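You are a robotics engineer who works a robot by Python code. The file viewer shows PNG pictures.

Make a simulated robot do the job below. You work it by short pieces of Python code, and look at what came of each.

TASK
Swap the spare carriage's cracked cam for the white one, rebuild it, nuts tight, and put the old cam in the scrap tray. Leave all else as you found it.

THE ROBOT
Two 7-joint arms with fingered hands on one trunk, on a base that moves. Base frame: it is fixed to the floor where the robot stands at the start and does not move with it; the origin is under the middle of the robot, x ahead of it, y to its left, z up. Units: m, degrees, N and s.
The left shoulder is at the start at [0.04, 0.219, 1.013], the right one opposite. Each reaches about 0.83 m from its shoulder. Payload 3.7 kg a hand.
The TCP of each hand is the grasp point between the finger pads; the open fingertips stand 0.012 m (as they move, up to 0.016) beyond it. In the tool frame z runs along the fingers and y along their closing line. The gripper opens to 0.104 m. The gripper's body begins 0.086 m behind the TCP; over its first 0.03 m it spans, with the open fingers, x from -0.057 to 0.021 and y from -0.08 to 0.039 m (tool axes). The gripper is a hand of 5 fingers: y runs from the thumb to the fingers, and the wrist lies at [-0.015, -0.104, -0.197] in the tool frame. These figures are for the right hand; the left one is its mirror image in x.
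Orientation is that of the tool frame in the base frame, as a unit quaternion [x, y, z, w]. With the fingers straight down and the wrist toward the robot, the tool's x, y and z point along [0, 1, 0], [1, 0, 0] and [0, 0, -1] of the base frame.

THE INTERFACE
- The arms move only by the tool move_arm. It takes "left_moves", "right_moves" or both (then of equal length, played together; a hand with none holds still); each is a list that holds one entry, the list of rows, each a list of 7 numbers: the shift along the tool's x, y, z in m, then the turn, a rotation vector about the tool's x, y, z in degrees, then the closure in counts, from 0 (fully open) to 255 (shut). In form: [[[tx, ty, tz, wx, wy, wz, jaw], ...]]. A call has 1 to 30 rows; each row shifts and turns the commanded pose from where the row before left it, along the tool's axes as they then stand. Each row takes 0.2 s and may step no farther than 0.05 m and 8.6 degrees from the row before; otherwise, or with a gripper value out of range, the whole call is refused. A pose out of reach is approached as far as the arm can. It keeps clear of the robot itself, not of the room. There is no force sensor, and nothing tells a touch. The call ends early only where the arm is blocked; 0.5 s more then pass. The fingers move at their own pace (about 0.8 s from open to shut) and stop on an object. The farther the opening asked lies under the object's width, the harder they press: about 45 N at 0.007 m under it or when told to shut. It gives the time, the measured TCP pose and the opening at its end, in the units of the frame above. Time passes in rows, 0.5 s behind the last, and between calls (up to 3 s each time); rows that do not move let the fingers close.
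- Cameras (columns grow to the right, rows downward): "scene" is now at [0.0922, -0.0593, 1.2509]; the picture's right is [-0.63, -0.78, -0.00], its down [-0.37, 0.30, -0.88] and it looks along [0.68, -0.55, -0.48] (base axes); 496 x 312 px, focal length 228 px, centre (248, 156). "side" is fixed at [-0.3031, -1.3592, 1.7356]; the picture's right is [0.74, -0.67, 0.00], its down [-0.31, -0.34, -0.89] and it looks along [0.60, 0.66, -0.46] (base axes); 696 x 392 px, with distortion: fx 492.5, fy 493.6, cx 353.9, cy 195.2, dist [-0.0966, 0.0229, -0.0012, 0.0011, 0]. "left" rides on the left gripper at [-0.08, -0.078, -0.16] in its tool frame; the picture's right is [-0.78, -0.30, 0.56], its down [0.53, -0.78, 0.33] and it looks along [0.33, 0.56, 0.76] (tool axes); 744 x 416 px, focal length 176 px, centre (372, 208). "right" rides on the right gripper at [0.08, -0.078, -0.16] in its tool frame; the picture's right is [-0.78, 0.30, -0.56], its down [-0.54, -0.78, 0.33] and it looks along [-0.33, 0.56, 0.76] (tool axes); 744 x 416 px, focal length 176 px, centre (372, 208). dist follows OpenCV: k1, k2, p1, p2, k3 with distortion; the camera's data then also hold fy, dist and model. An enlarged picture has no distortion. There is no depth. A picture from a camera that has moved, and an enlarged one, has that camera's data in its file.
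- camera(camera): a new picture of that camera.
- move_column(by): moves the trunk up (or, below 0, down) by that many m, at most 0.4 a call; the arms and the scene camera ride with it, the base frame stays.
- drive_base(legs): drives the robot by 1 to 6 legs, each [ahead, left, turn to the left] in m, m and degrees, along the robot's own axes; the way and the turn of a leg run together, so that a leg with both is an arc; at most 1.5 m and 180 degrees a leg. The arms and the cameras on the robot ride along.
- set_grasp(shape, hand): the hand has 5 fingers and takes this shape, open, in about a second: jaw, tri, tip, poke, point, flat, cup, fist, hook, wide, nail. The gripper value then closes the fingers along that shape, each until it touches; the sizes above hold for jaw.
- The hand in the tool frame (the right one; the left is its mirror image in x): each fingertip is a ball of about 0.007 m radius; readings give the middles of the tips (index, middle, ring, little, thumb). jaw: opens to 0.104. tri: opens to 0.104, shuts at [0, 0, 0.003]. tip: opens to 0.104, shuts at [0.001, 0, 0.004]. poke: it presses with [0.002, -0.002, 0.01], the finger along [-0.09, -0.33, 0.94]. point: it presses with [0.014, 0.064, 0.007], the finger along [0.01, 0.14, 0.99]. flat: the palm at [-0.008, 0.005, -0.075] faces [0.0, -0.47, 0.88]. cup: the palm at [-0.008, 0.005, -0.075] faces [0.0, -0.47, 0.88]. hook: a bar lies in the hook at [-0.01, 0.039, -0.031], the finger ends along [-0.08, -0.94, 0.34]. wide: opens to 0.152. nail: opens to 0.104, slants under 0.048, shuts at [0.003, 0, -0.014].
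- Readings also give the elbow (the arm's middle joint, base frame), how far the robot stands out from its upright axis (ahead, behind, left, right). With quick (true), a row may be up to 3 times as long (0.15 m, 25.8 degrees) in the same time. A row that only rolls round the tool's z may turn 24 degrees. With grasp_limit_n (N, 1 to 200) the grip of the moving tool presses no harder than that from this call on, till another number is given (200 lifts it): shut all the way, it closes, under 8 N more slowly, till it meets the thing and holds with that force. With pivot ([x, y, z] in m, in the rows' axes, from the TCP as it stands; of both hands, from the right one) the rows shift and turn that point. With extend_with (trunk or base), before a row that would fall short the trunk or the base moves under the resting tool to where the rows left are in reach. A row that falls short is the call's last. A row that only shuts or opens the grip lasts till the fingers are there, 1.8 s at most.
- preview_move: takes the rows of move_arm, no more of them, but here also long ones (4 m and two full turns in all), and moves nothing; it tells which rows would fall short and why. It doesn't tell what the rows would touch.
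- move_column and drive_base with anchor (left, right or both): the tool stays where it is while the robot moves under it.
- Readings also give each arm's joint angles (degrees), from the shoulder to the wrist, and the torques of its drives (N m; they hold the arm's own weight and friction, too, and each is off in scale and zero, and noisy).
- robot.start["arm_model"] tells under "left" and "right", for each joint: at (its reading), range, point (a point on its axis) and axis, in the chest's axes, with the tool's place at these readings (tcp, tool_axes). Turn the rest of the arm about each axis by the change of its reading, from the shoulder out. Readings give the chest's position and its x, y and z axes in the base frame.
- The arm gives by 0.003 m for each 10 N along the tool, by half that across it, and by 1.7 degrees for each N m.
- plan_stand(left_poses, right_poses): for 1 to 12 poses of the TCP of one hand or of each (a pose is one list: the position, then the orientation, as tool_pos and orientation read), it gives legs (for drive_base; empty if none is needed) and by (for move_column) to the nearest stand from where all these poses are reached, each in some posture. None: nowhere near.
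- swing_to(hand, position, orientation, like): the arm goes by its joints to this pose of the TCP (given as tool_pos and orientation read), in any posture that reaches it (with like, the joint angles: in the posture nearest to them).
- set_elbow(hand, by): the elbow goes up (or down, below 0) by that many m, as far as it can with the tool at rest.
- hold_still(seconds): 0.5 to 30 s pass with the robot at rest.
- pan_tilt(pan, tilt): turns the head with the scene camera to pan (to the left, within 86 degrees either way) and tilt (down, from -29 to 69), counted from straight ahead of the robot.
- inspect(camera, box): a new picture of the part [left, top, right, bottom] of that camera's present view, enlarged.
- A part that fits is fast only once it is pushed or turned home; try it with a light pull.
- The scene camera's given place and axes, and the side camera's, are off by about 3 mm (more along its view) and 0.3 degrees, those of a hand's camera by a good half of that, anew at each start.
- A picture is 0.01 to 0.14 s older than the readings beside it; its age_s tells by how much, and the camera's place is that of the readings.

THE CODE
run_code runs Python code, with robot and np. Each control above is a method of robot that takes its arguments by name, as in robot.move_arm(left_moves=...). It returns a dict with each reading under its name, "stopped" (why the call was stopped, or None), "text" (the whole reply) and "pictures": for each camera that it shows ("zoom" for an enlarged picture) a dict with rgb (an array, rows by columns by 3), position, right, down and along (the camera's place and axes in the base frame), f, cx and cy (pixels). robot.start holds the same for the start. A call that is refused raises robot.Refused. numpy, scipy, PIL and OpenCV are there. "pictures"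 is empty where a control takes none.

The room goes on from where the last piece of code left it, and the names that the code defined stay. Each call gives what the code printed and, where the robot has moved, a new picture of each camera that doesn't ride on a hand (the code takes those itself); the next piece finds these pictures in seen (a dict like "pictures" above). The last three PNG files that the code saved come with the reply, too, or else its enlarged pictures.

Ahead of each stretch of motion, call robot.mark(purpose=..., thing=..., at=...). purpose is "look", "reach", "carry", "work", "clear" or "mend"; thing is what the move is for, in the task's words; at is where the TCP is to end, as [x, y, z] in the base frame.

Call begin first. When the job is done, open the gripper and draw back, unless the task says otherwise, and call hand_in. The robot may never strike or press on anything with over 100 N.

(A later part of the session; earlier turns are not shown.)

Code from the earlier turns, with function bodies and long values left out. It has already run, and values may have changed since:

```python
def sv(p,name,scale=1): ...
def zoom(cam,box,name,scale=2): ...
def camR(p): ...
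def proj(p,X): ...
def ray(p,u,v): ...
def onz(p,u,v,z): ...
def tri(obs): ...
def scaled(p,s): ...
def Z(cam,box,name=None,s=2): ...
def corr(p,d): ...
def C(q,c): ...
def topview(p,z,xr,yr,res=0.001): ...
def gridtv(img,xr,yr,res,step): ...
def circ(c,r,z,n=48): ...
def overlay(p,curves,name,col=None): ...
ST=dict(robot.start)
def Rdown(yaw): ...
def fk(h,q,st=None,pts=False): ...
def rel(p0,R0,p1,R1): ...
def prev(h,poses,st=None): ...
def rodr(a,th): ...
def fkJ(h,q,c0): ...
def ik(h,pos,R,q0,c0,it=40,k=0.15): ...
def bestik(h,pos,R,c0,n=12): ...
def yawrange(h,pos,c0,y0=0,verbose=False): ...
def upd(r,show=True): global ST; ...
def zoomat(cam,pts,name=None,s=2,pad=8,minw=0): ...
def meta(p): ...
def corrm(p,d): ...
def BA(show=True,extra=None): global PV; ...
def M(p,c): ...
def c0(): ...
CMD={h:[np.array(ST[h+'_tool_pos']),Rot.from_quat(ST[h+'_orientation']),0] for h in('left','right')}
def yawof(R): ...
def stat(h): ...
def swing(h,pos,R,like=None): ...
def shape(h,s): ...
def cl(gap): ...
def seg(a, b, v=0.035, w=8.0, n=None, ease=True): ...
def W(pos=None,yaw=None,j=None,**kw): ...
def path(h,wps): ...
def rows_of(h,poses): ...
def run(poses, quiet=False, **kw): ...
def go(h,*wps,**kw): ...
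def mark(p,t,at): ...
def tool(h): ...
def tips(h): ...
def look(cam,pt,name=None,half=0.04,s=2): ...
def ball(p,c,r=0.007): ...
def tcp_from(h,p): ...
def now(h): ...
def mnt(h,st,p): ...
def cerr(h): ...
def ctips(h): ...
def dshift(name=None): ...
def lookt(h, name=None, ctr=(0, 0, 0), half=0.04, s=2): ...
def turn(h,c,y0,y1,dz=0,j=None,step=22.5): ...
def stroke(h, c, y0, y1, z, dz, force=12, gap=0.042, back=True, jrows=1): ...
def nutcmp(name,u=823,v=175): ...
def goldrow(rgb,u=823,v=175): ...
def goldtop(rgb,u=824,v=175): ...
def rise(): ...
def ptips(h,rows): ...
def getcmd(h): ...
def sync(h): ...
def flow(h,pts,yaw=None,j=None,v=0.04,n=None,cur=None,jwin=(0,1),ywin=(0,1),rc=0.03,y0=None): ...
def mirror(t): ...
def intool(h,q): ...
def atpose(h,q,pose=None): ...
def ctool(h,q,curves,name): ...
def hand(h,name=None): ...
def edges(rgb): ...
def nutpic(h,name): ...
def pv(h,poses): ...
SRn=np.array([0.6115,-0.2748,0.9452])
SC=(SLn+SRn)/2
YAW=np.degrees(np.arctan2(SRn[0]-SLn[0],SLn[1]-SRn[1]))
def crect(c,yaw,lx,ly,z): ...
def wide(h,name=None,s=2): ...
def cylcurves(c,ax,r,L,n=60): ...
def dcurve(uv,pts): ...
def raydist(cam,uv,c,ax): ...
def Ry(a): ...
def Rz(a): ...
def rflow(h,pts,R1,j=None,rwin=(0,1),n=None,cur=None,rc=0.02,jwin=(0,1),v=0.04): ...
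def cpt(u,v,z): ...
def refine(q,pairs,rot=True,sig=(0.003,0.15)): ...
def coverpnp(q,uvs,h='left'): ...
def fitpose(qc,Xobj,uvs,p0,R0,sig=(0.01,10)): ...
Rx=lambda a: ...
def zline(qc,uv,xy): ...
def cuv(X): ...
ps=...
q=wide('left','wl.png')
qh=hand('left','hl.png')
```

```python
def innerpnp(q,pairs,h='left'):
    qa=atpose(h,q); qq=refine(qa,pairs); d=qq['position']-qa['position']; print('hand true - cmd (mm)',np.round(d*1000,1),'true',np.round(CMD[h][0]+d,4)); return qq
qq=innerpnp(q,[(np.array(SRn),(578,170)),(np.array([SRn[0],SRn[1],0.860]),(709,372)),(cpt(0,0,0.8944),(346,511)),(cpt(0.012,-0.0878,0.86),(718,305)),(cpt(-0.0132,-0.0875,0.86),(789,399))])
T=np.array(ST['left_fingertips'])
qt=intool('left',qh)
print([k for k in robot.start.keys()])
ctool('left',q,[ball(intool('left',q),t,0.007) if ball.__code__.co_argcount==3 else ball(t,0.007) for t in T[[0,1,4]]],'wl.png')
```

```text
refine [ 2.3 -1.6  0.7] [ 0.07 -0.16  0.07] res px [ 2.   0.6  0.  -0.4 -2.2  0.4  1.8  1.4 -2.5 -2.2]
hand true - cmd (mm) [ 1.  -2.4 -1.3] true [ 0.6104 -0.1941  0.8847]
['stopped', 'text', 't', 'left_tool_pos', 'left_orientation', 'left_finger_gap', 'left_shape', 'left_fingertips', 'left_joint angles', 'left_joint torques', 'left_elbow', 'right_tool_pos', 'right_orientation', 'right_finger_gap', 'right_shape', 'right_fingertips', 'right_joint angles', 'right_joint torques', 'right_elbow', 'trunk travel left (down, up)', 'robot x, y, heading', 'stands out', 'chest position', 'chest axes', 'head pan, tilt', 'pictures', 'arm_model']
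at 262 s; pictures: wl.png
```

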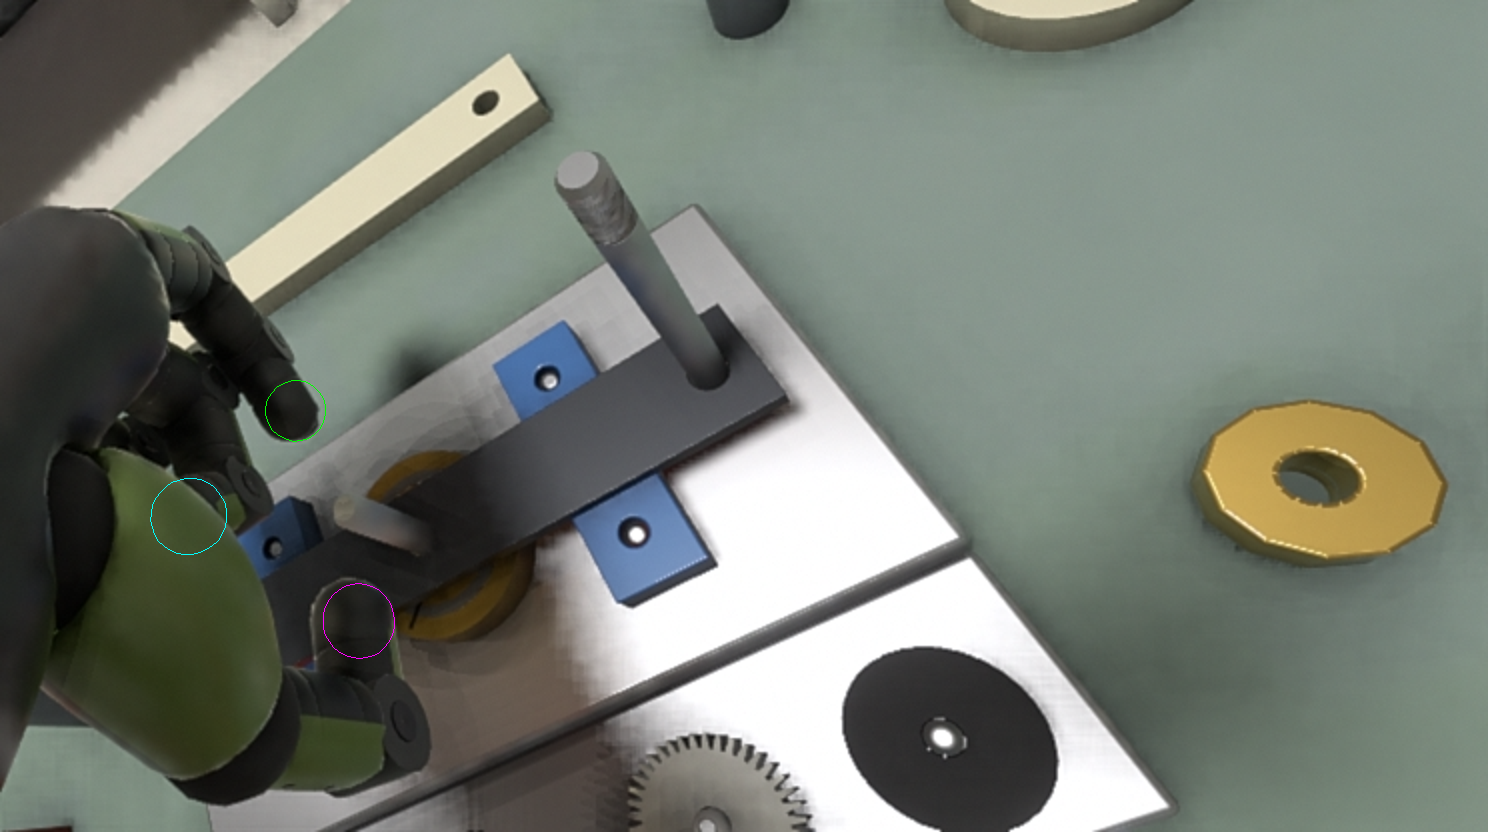

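```python
mark('reach','black strip',[0.6094,-0.188,0.849])
go('left',W([0.6094,-0.188,0.872],j=cl(0.032),n=1),W([0.6094,-0.188,0.856],n=1),W([0.6094,-0.188,0.8505],n=1))
q=wide('left','wl.png'); qh=hand('left','hl.png')
s1=look('scene',[0.61,-0.197,0.865],'sc.png',half=0.06)
```

```text
left t 263.3 pos [ 0.6079 -0.1878  0.8488] yaw 0.8 err mm [-1.5  0.2 -1.7] rot [0. 0. 0.] gap 0.0307 q [83, 3, -106, 95, 43, -80, 103]
   tips [[-1.2, 22.1, -14.2], [8.8, -4.1, -47.4], [24.8, -7.8, -55.9], [36.1, -9.1, -63.2], [-2.6, -23.1, -15.6]] tq [14.63, -1.2, 6.55, 0.18, -0.83, -0.06, 0.14]
at 263 s; pictures: scene, side, wl.png, hl.png, sc.png
```

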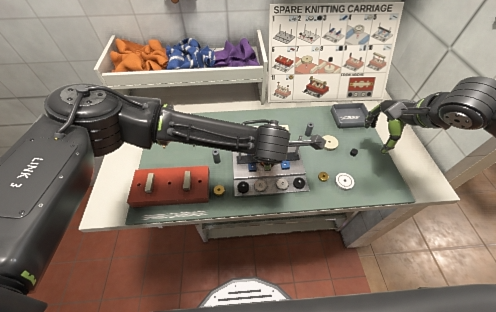

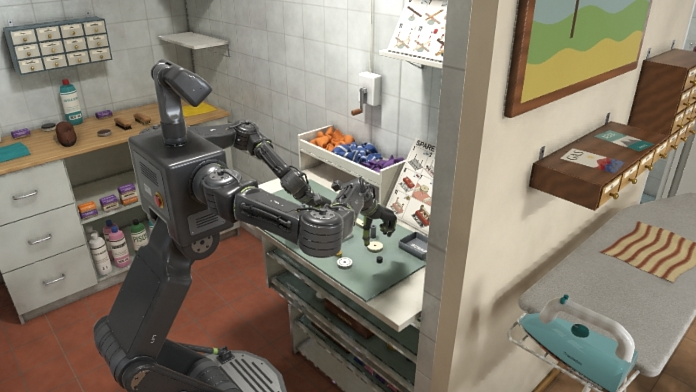

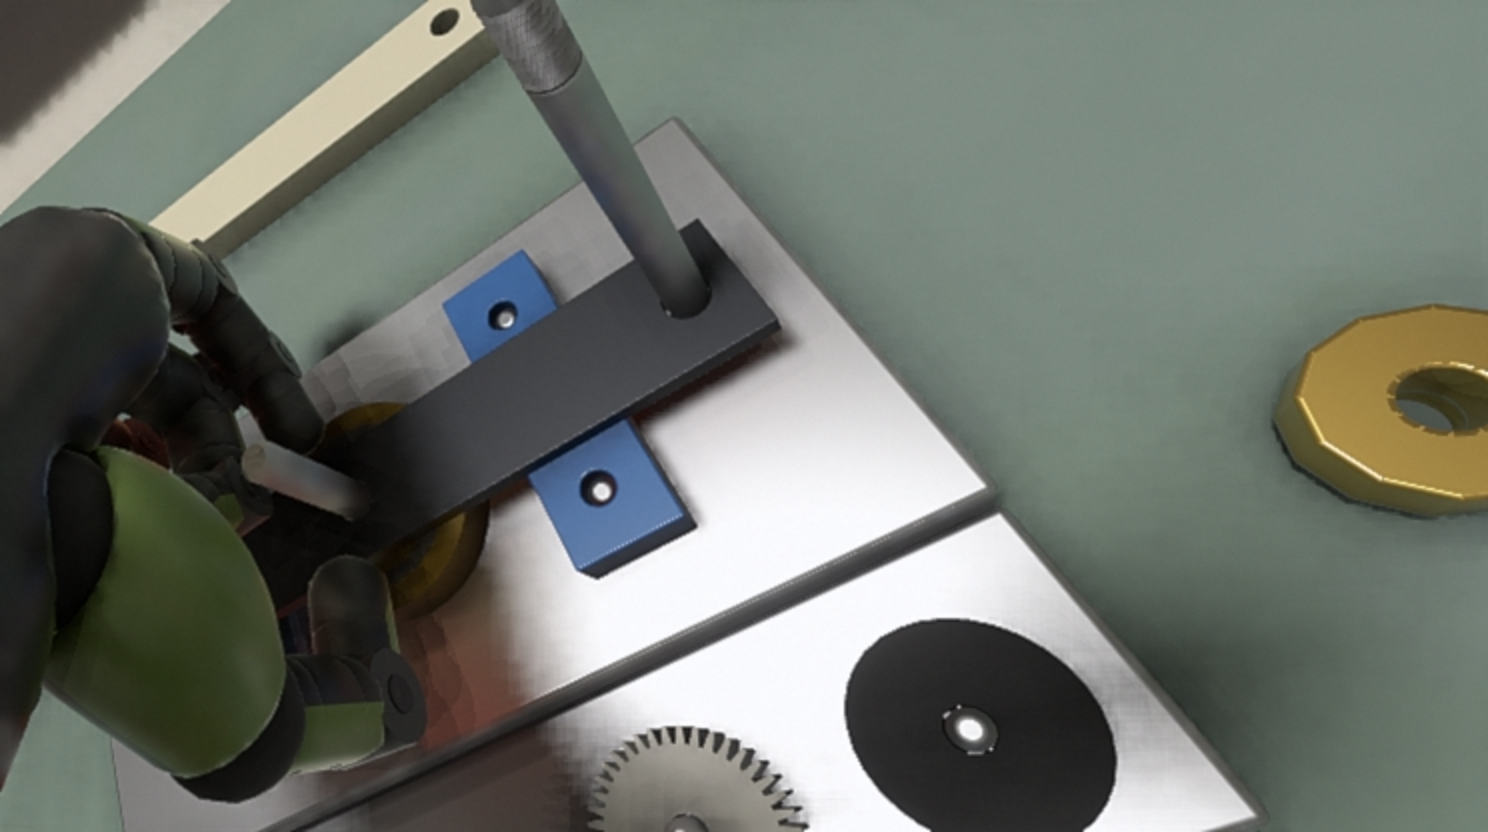

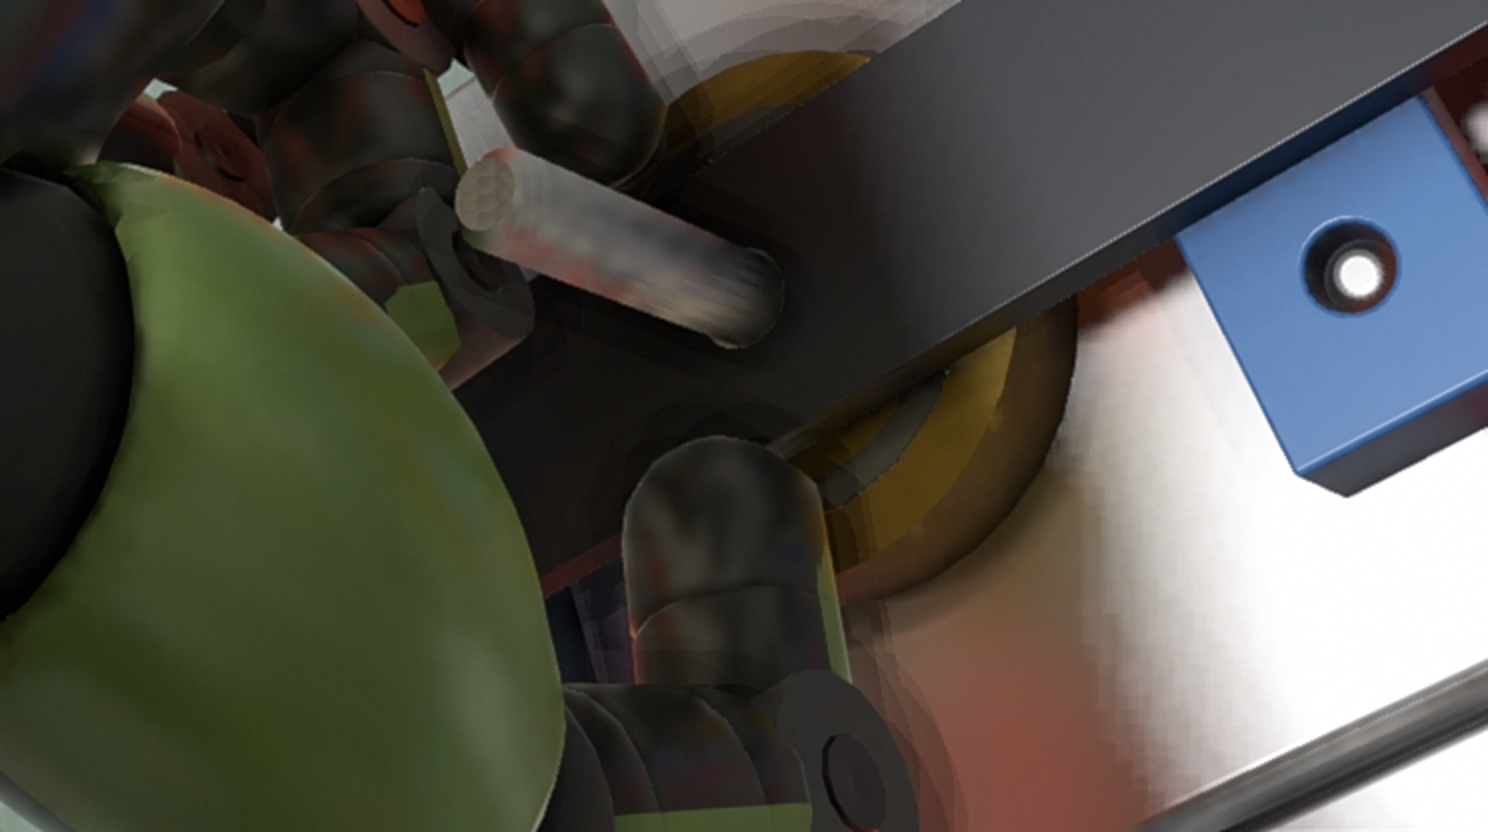

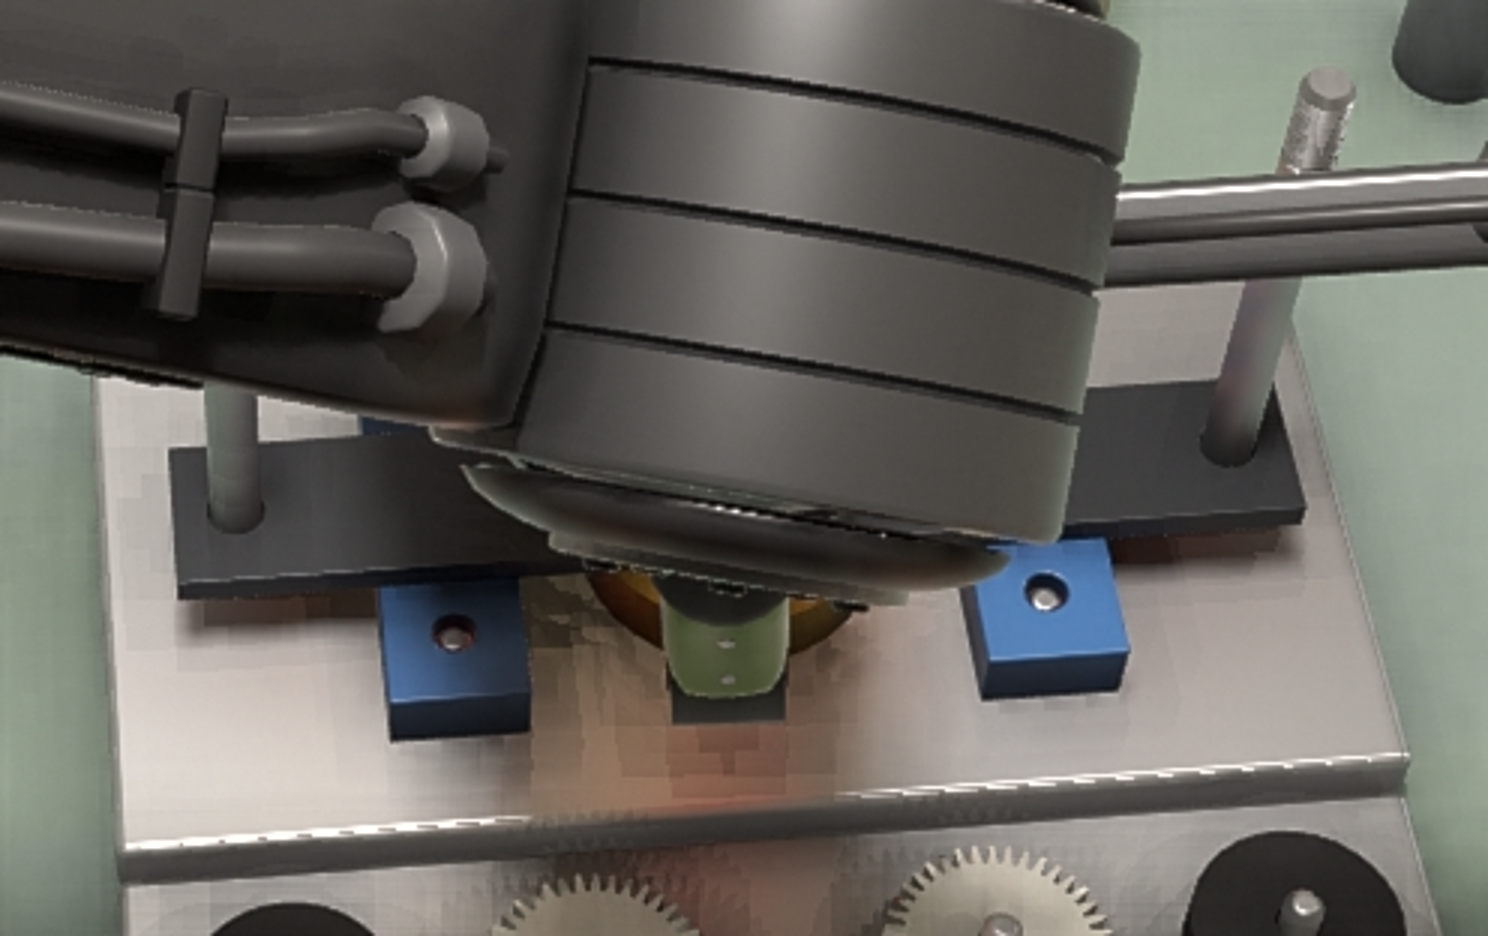

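```python
qq=innerpnp(q,[(np.array([SRn[0],SRn[1],0.860]),(686,296)),(cpt(0,0,0.8944),(254,460)),(cpt(0.012,-0.0878,0.86),(698,219)),(cpt(-0.0132,-0.0875,0.86),(779,320)),(cpt(-0.0335,-0.0355,0.855),(579,570)),(cpt(0.0335,-0.0355,0.855),(443,303))])
T=np.array(ST['left_fingertips']); P=CMD['left'][0]+(qq['position']-atpose('left',q)['position'])
for t in T[[0,4]]: print(np.round(cuv(P+CMD['left'][1].apply(t)),4))
```

```text
refine [ 1.9 -1.3  1. ] [0.03 0.   0.04] res px [ 0.8 -0.9  0.6  0.3  2.   0.9 -1.  -0.2 -1.1 -0.4 -1.2  0.4]
hand true - cmd (mm) [ 1.1 -1.8 -1.4] true [ 0.6105 -0.1898  0.8491]
[0.0223 0.0057 0.8633]
[-0.0229  0.0043  0.8647]
at 263 s; pictures: none, as the robot has not moved
```

```python
go('left',W(d=[0,0,-0.0028],n=1),quiet=True)
mark('carry','black strip',[0.6094,-0.188,0.865])
go('left',W(j=255,n=1),W(n=1),grasp_limit_n=6)
qh0=hand('left','hl0.png')
go('left',W(d=[0,0,0.016],n=2))
q=wide('left','wl.png'); qh=hand('left','hl.png')
```

```text
left t 265.2 pos [ 0.6097 -0.1871  0.8483] yaw 0.8 err mm [0.3 0.9 0.6] rot [0. 0. 0.] gap 0.021 q [82, 3, -106, 95, 43, -80, 103]
   tips [[-3.3, 16.3, -14.3], [7.5, -3.9, -53.2], [24.9, -6.4, -61.6], [36.9, -6.7, -67.6], [-2.0, -19.3, -15.0]] tq [13.88, -1.56, 5.37, 0.22, -0.48, 0.2, 0.02]
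left t 266.0 pos [ 0.6097 -0.188   0.8625] yaw 0.8 err mm [ 0.3  0.  -1.2] rot [0.16 0.   0.  ] gap 0.0199 q [84, 3, -105, 96, 44, -81, 102]
   tips [[-2.3, 18.0, -13.8], [8.5, -2.7, -58.0], [24.7, -5.8, -65.4], [36.6, -6.4, -69.9], [-3.6, -19.1, -14.7]] tq [15.55, -2.38, 7.26, -0.32, -0.91, 0.16, 0.06]
at 266 s; pictures: scene, side, hl0.png, wl.png, hl.png
```

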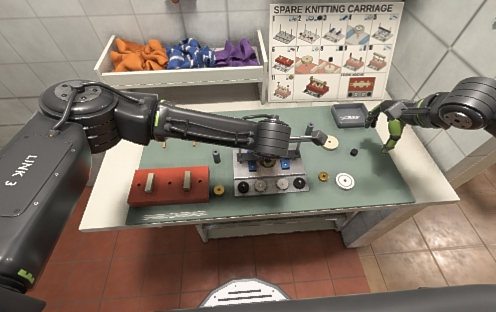

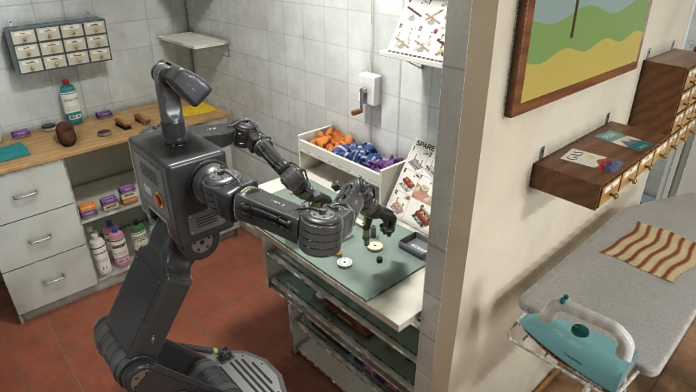

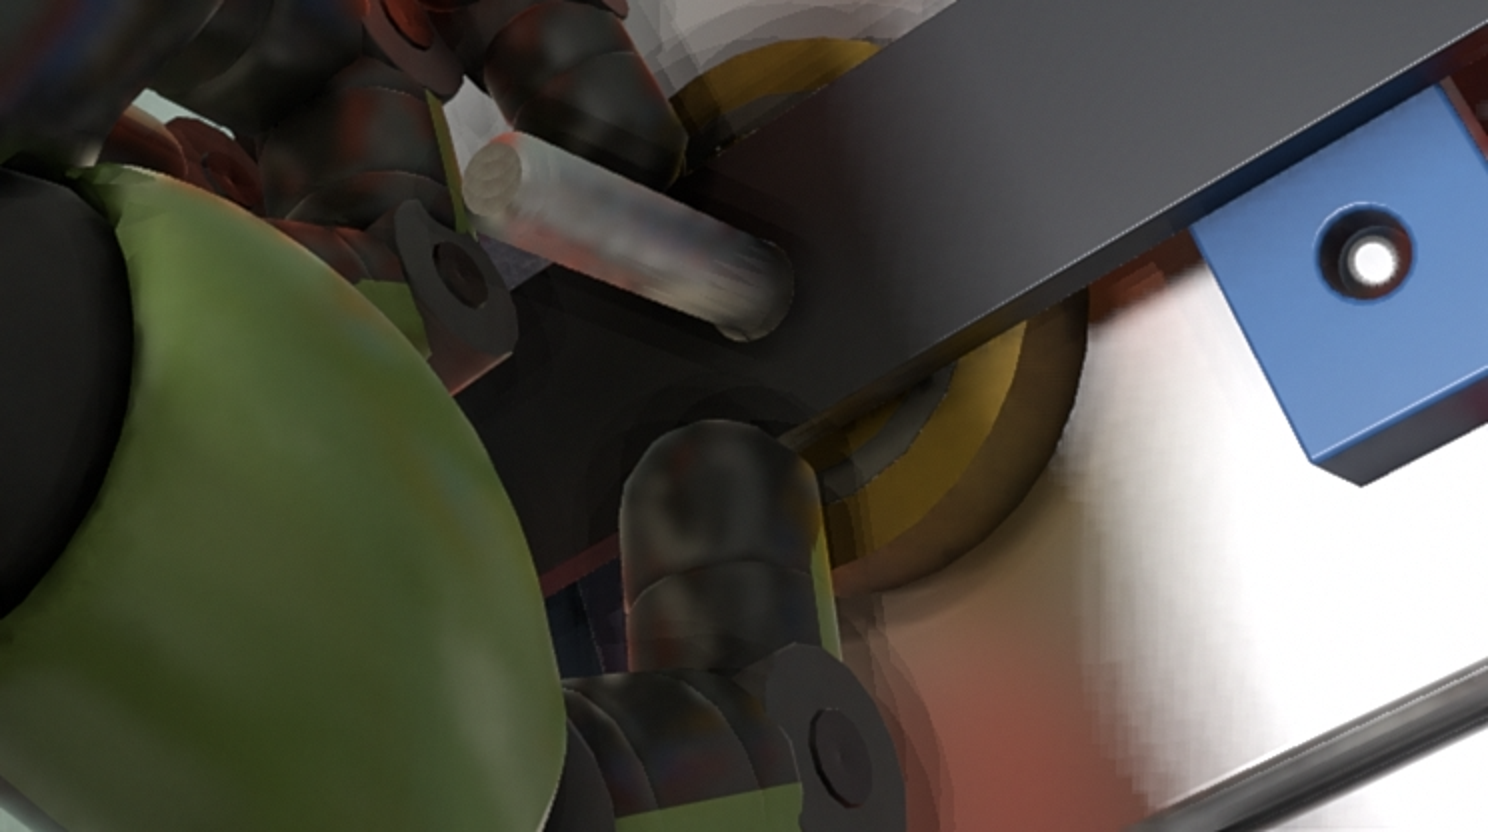

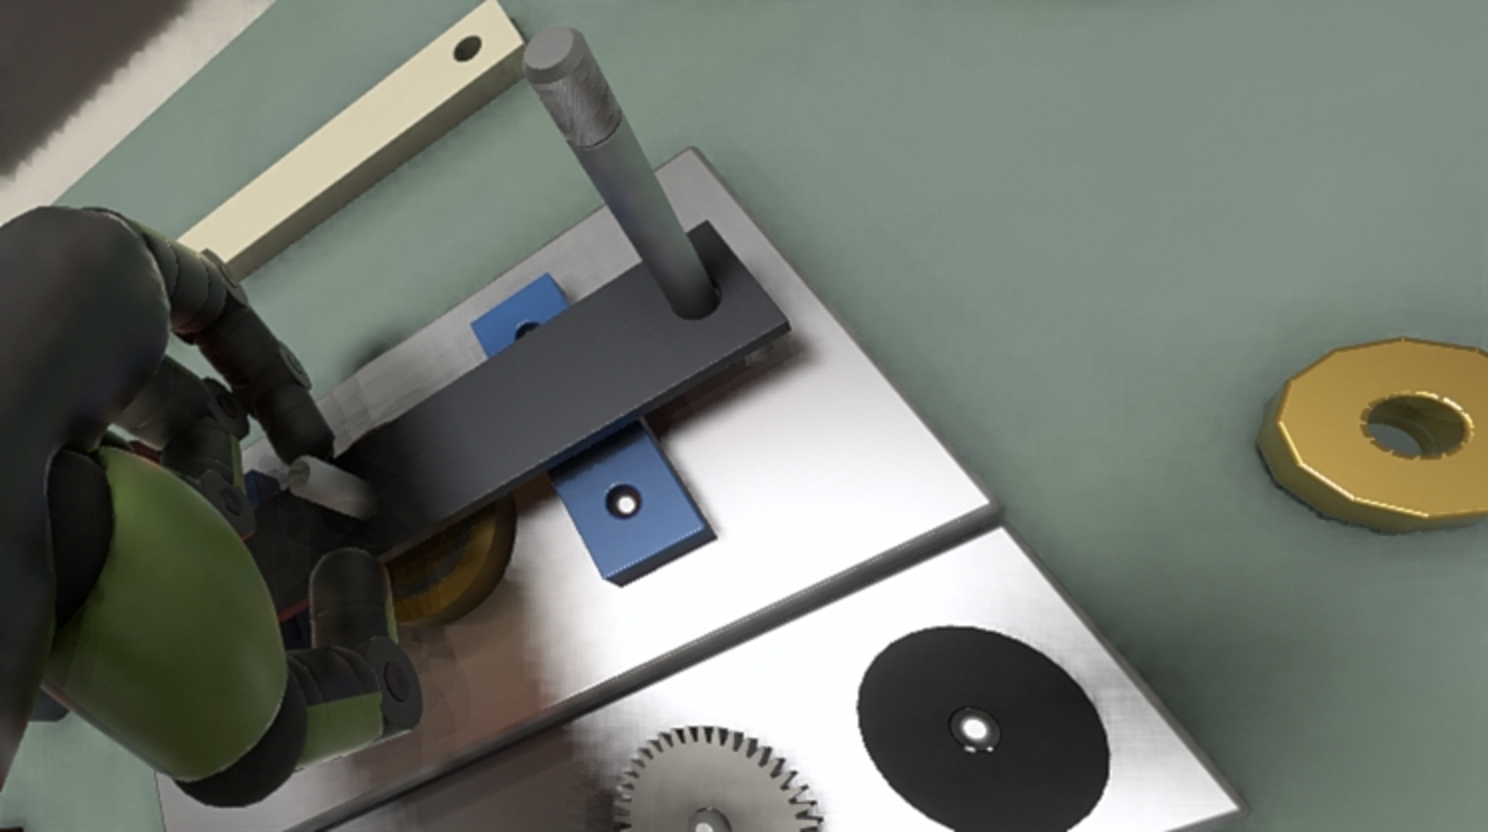

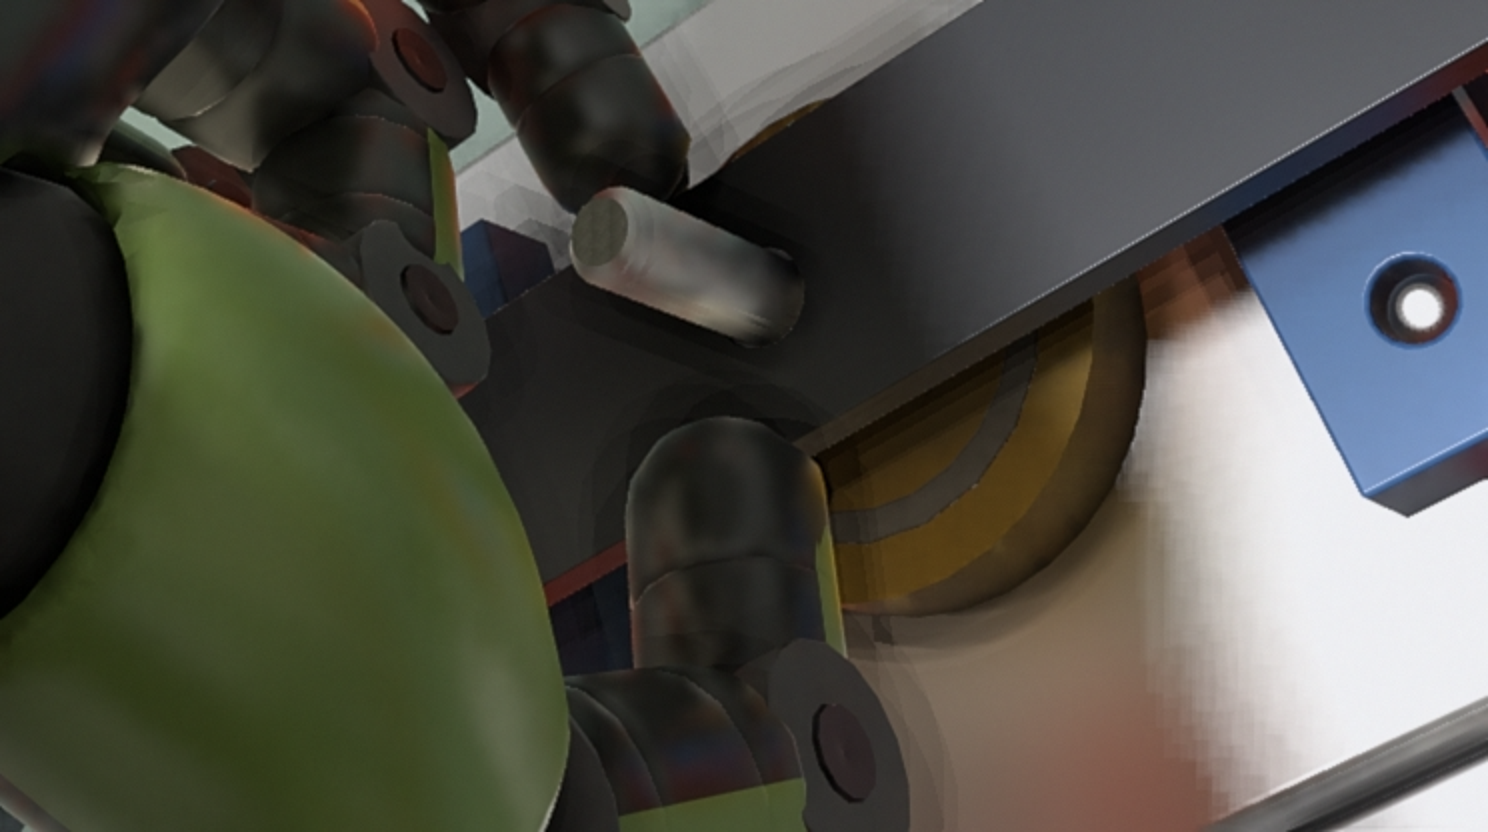

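```python
go('left',W([0.6094,-0.1876,0.922],n=6))
q=wide('left','wl.png')
s1=look('scene',[0.61,-0.197,0.91],'sc.png',half=0.10)
```

```text
left t 267.7 pos [ 0.6104 -0.1864  0.9228] yaw 0.8 err mm [1.  1.2 0.8] rot [0. 0. 0.] gap 0.0 q [90, 5, -100, 99, 52, -85, 100]
   tips [[-4.5, 5.4, -12.9], [8.2, -4.2, -46.9], [26.1, -7.1, -56.5], [35.7, -8.3, -61.9], [-2.4, -6.3, -14.6]] tq [14.73, -0.43, 6.82, -0.49, -0.88, -0.07, 0.15]
at 268 s; pictures: scene, side, wl.png, sc.png
```

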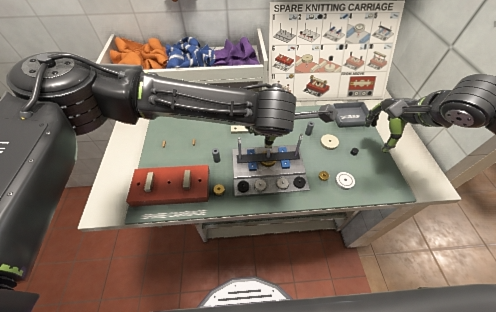

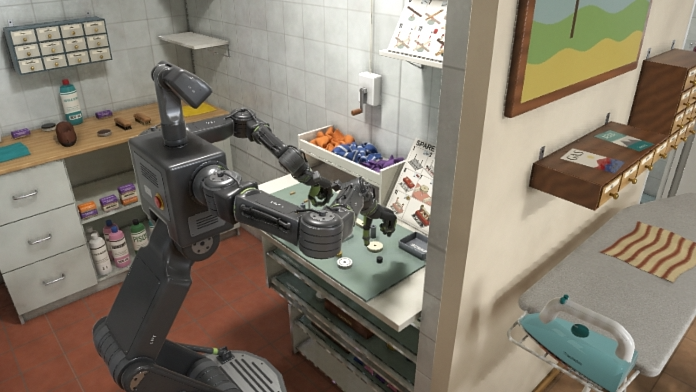

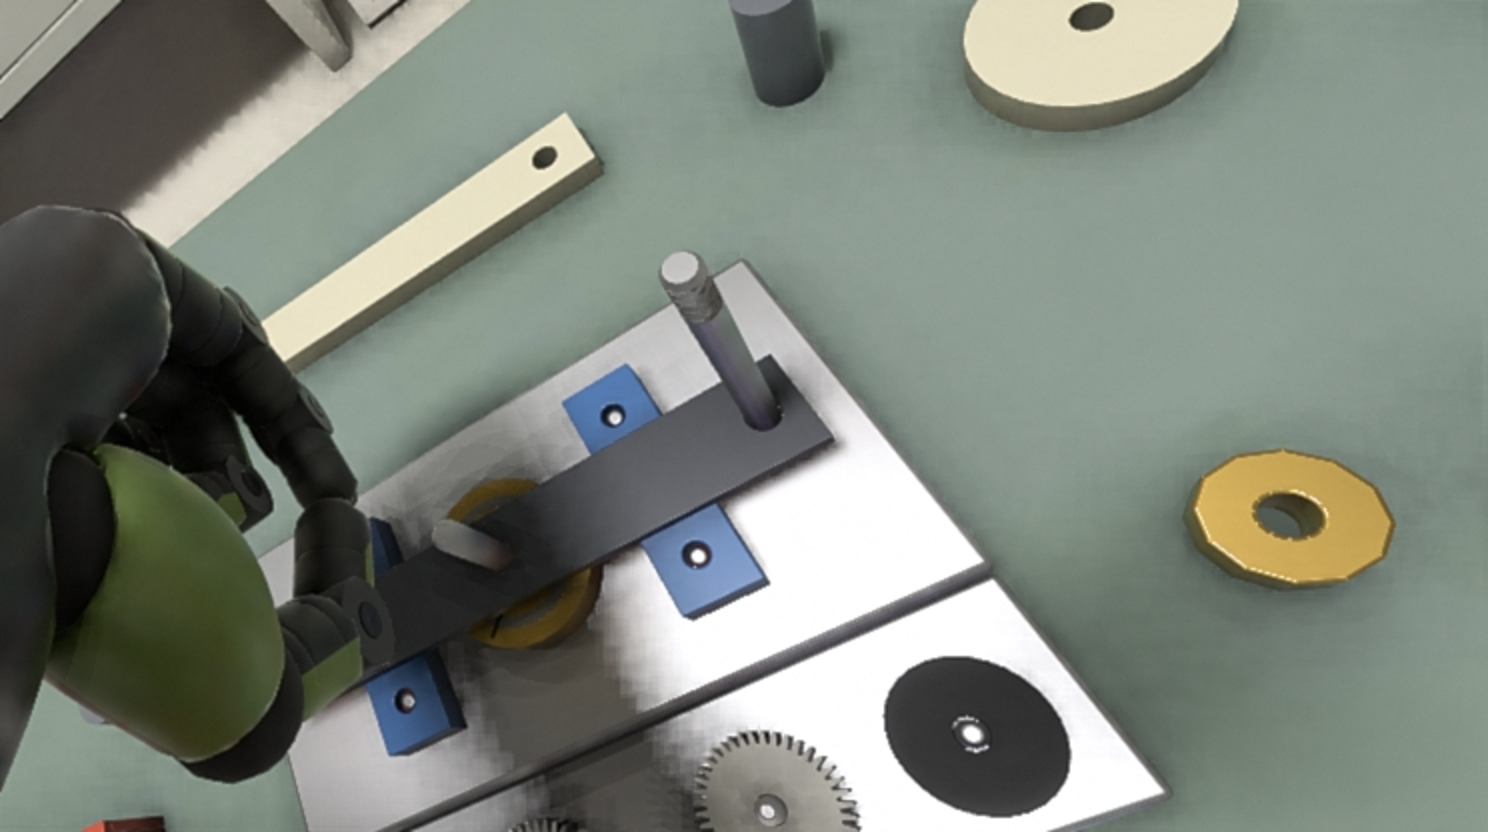

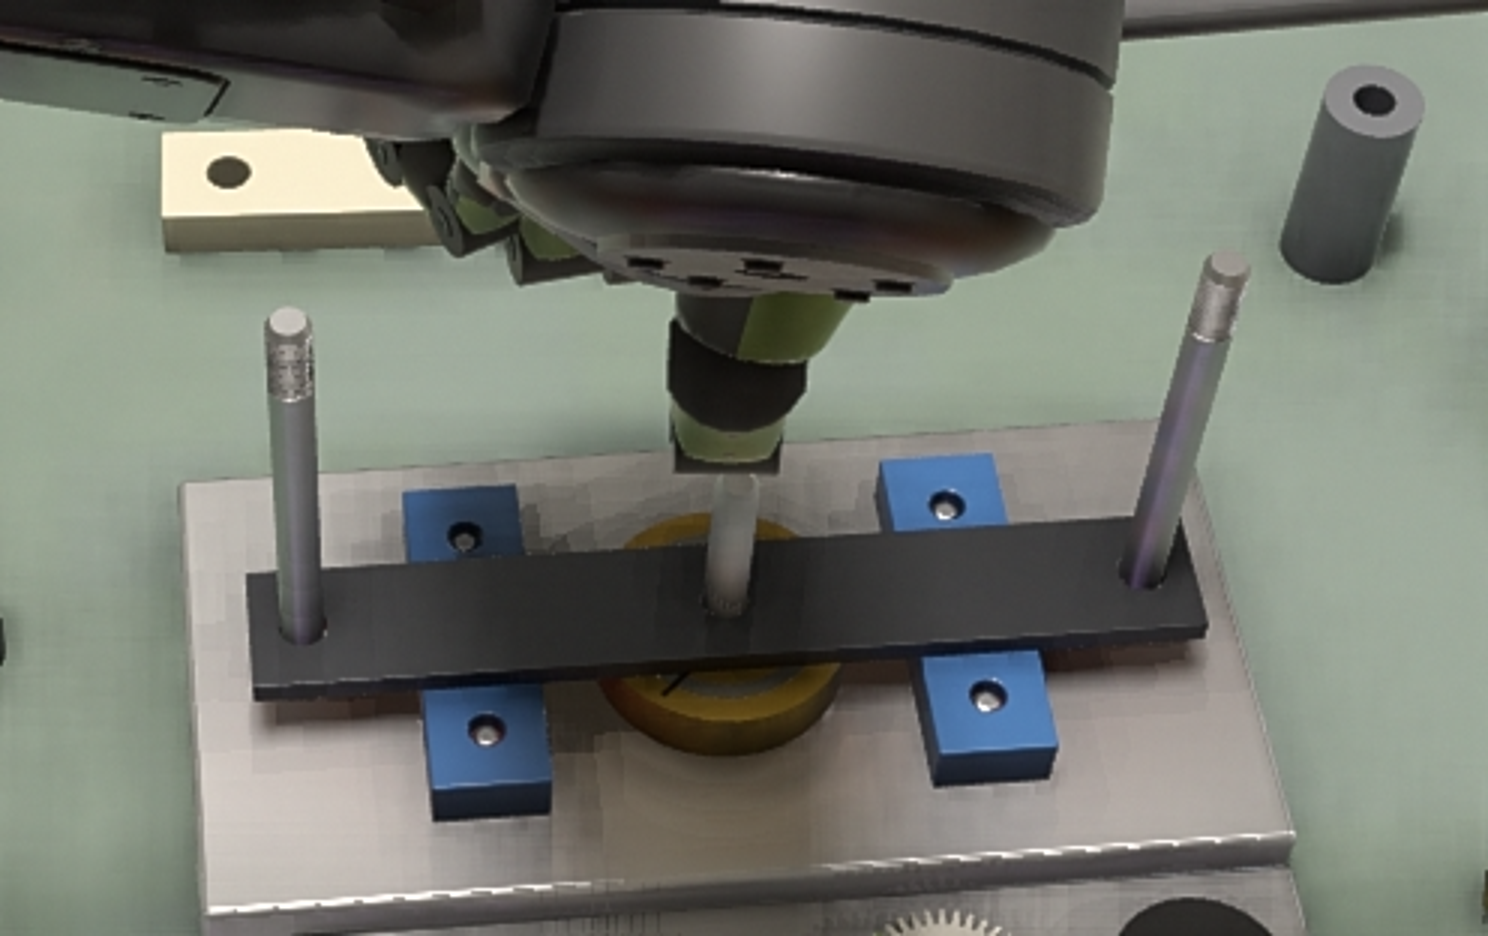

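```python
tgt=cpt(0,-0.0262,0.874)+[-0.0005,0.0015,0]
mark('mend','black strip',tgt.tolist())
shape('left','tip'); sync('left')
go('left',W(tgt+[0,0.008,0.03],yaw=YAW,j=cl(0.06),n=2),W(tgt,j=cl(0.035),n=2))
q=wide('left','wl.png'); qh=hand('left','hl.png')
s1=look('scene',[0.61,-0.21,0.865],'sc.png',half=0.06)
```

```text
left cmd [ 0.6093 -0.1873  0.9217] diff mm [-0.14  0.34 -0.31] rot [ 0.06 -0.02 -0.  ] rms 0.39
  tips [[-0.2, 55.5, 3.1], [9.0, -4.0, -47.1], [24.8, -7.2, -55.1], [35.8, -8.1, -62.0], [0.0, -57.7, 2.0]]
left t 270.0 pos [ 0.6117 -0.2231  0.8715] yaw 0.8 err mm [ 1.4 -1.7 -2.5] rot [0.08 0.08 0.  ] gap 0.0469 q [81, -2, -101, 89, 44, -84, 99]
   tips [[0.5, 29.1, 3.6], [8.7, -4.0, -47.2], [24.4, -7.4, -54.7], [37.2, -8.4, -62.5], [-0.2, -31.3, 3.1]] tq [16.11, -1.67, 6.34, -0.07, -0.87, -0.15, 0.03]
at 270 s; pictures: scene, side, wl.png, hl.png, sc.png
```

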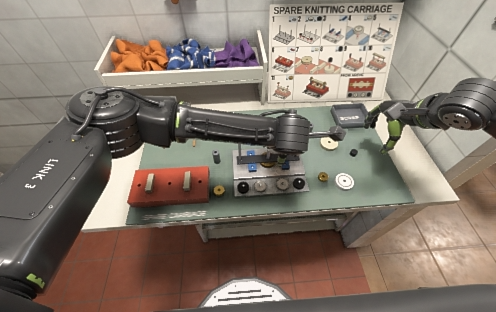

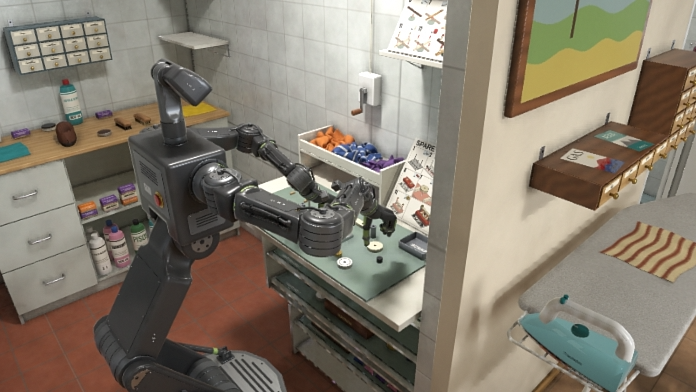

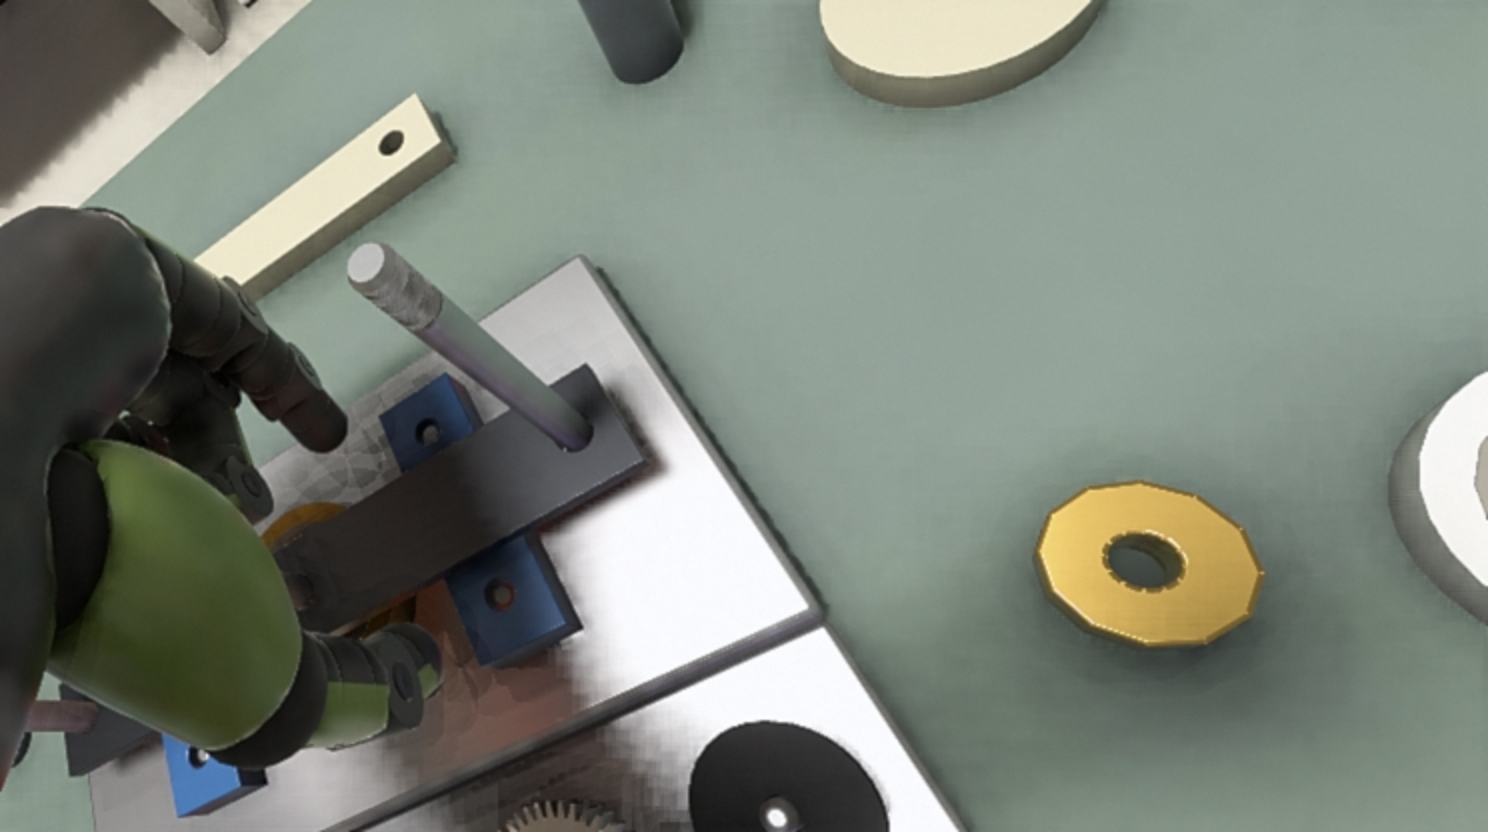

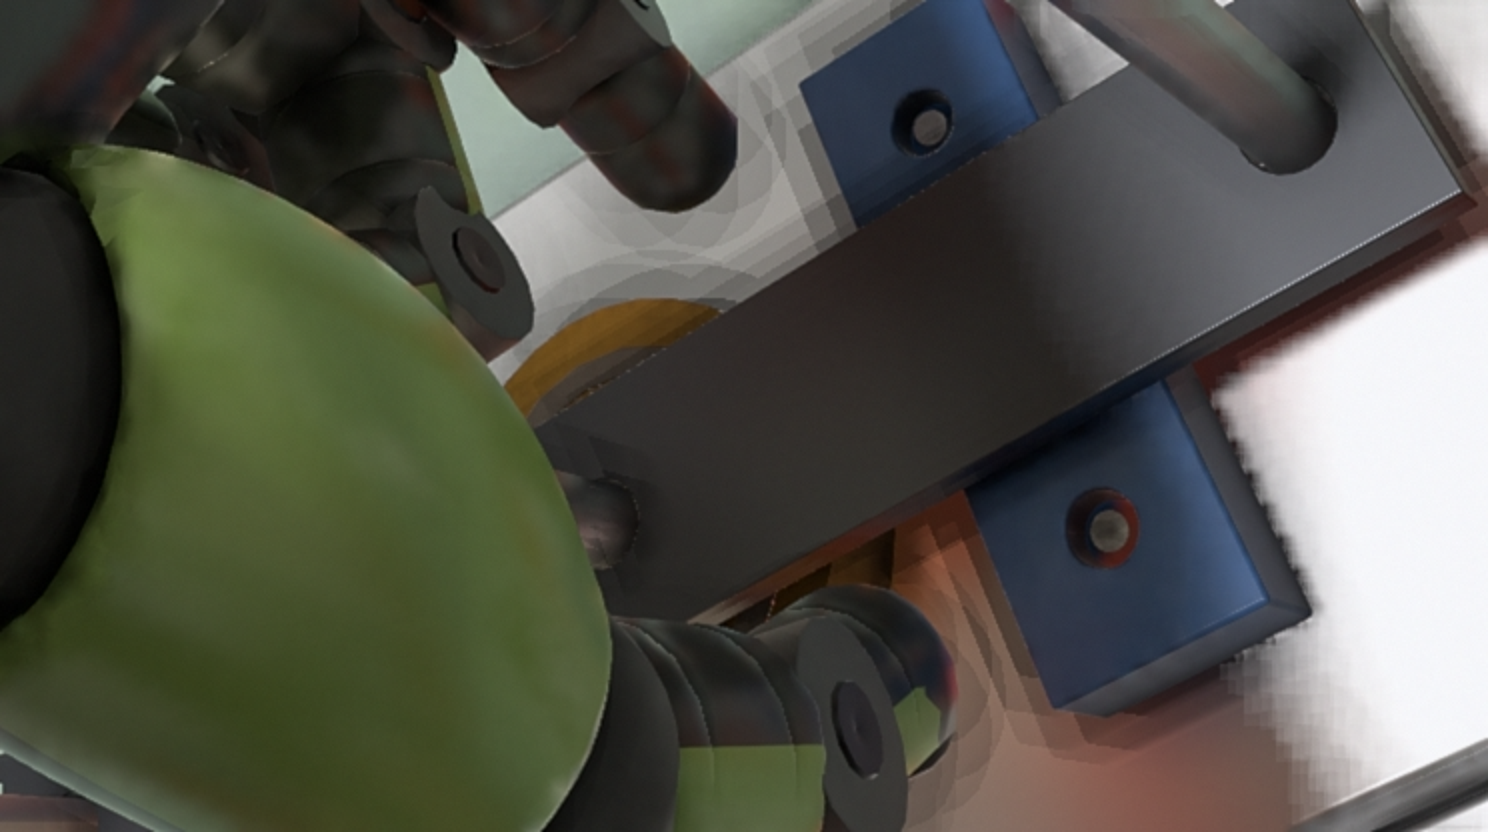

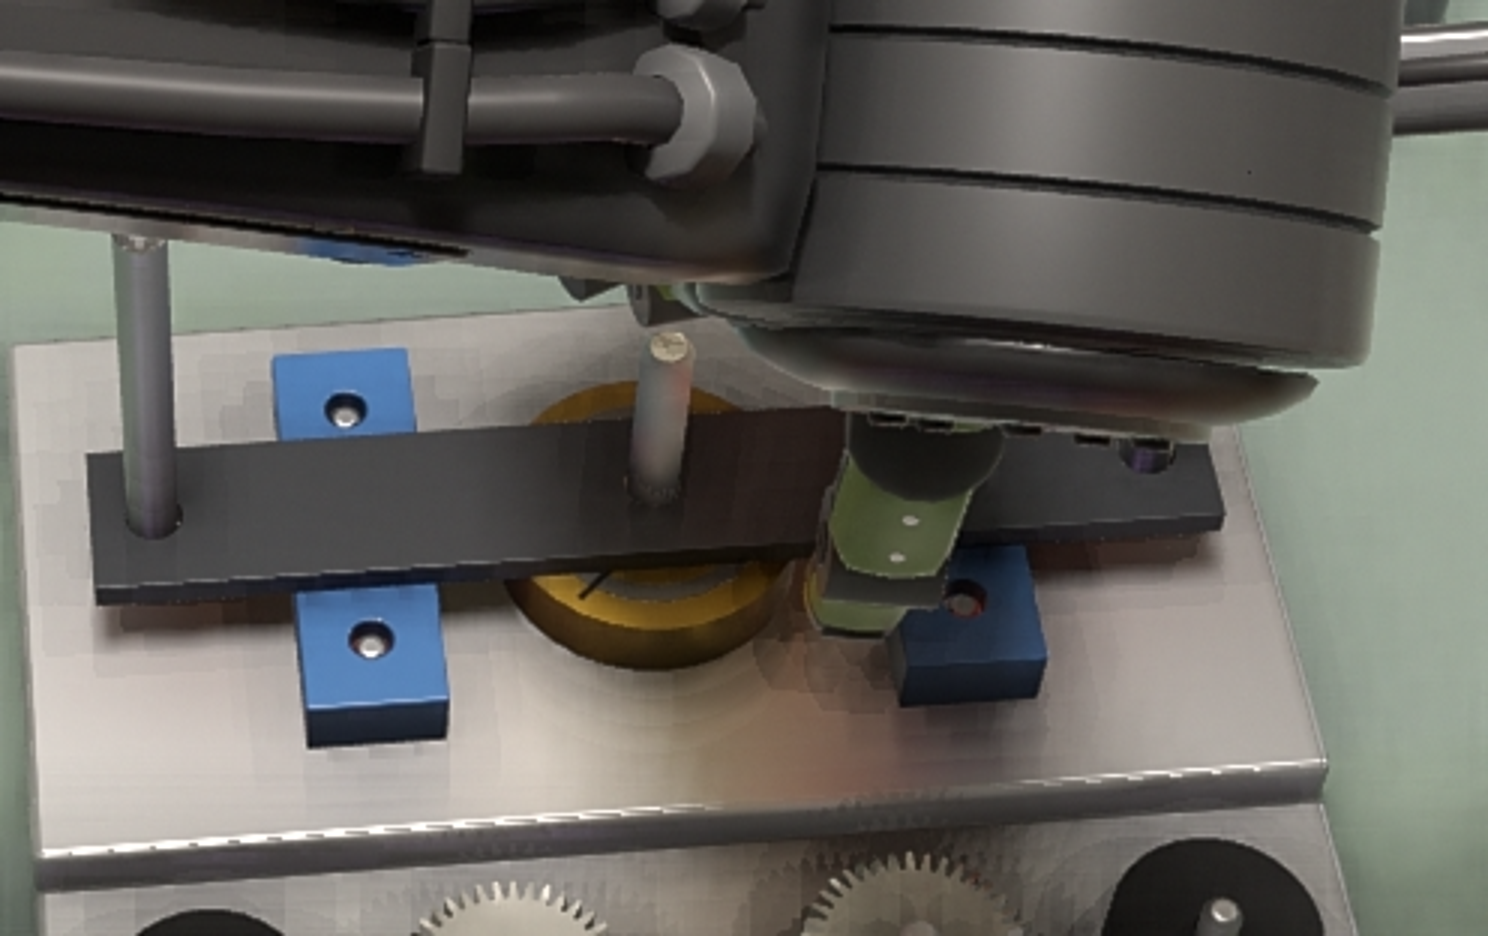

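```python
qq=innerpnp(q,[(np.array(SRn),(366,264)),(np.array([SRn[0],SRn[1],0.860]),(573,430)),(cpt(0.012,-0.0878,0.86),(587,365)),(cpt(-0.0132,-0.0875,0.86),(645,460)),(cpt(-0.0335,-0.0355,0.855),(480,665)),(cpt(0.0335,-0.0355,0.855),(380,415)),(cpt(-0.0335,-0.0575,0.855),(566,621))])
T=np.array(ST['left_fingertips']); P=CMD['left'][0]+(qq['position']-atpose('left',q)['position'])
print(np.round(cuv(P),4))
for t in T[[0,4]]: print(np.round(cuv(P+CMD['left'][1].apply(t)),4))
for uv in [(480,665),(380,415),(566,621),(445,578)]: print(np.round(cuv(onz(qq,*uv,0.855)),4))
qh=hand('left','hl.png')
```

```text
refine [ 2.8 -2.8  2.4] [-0.1  -0.19  0.05] res px [ 1.7 -1.3 -0.   1.5 -0.6 -0.3 -2.4  0.6 -0.1 -0.1 -2.1  0.6  2.4 -0.4]
hand true - cmd (mm) [ 2.7 -2.8 -2.4] true [ 0.613  -0.2242  0.8716]
[ 0.0022 -0.0276  0.8716]
[ 0.0313 -0.0271  0.868 ]
[-0.0291 -0.0278  0.8685]
[-0.0335 -0.0355  0.855 ]
[ 0.0333 -0.0361  0.855 ]
[-0.0334 -0.057   0.855 ]
[-0.013  -0.0357  0.855 ]
at 270 s; pictures: hl.png
```

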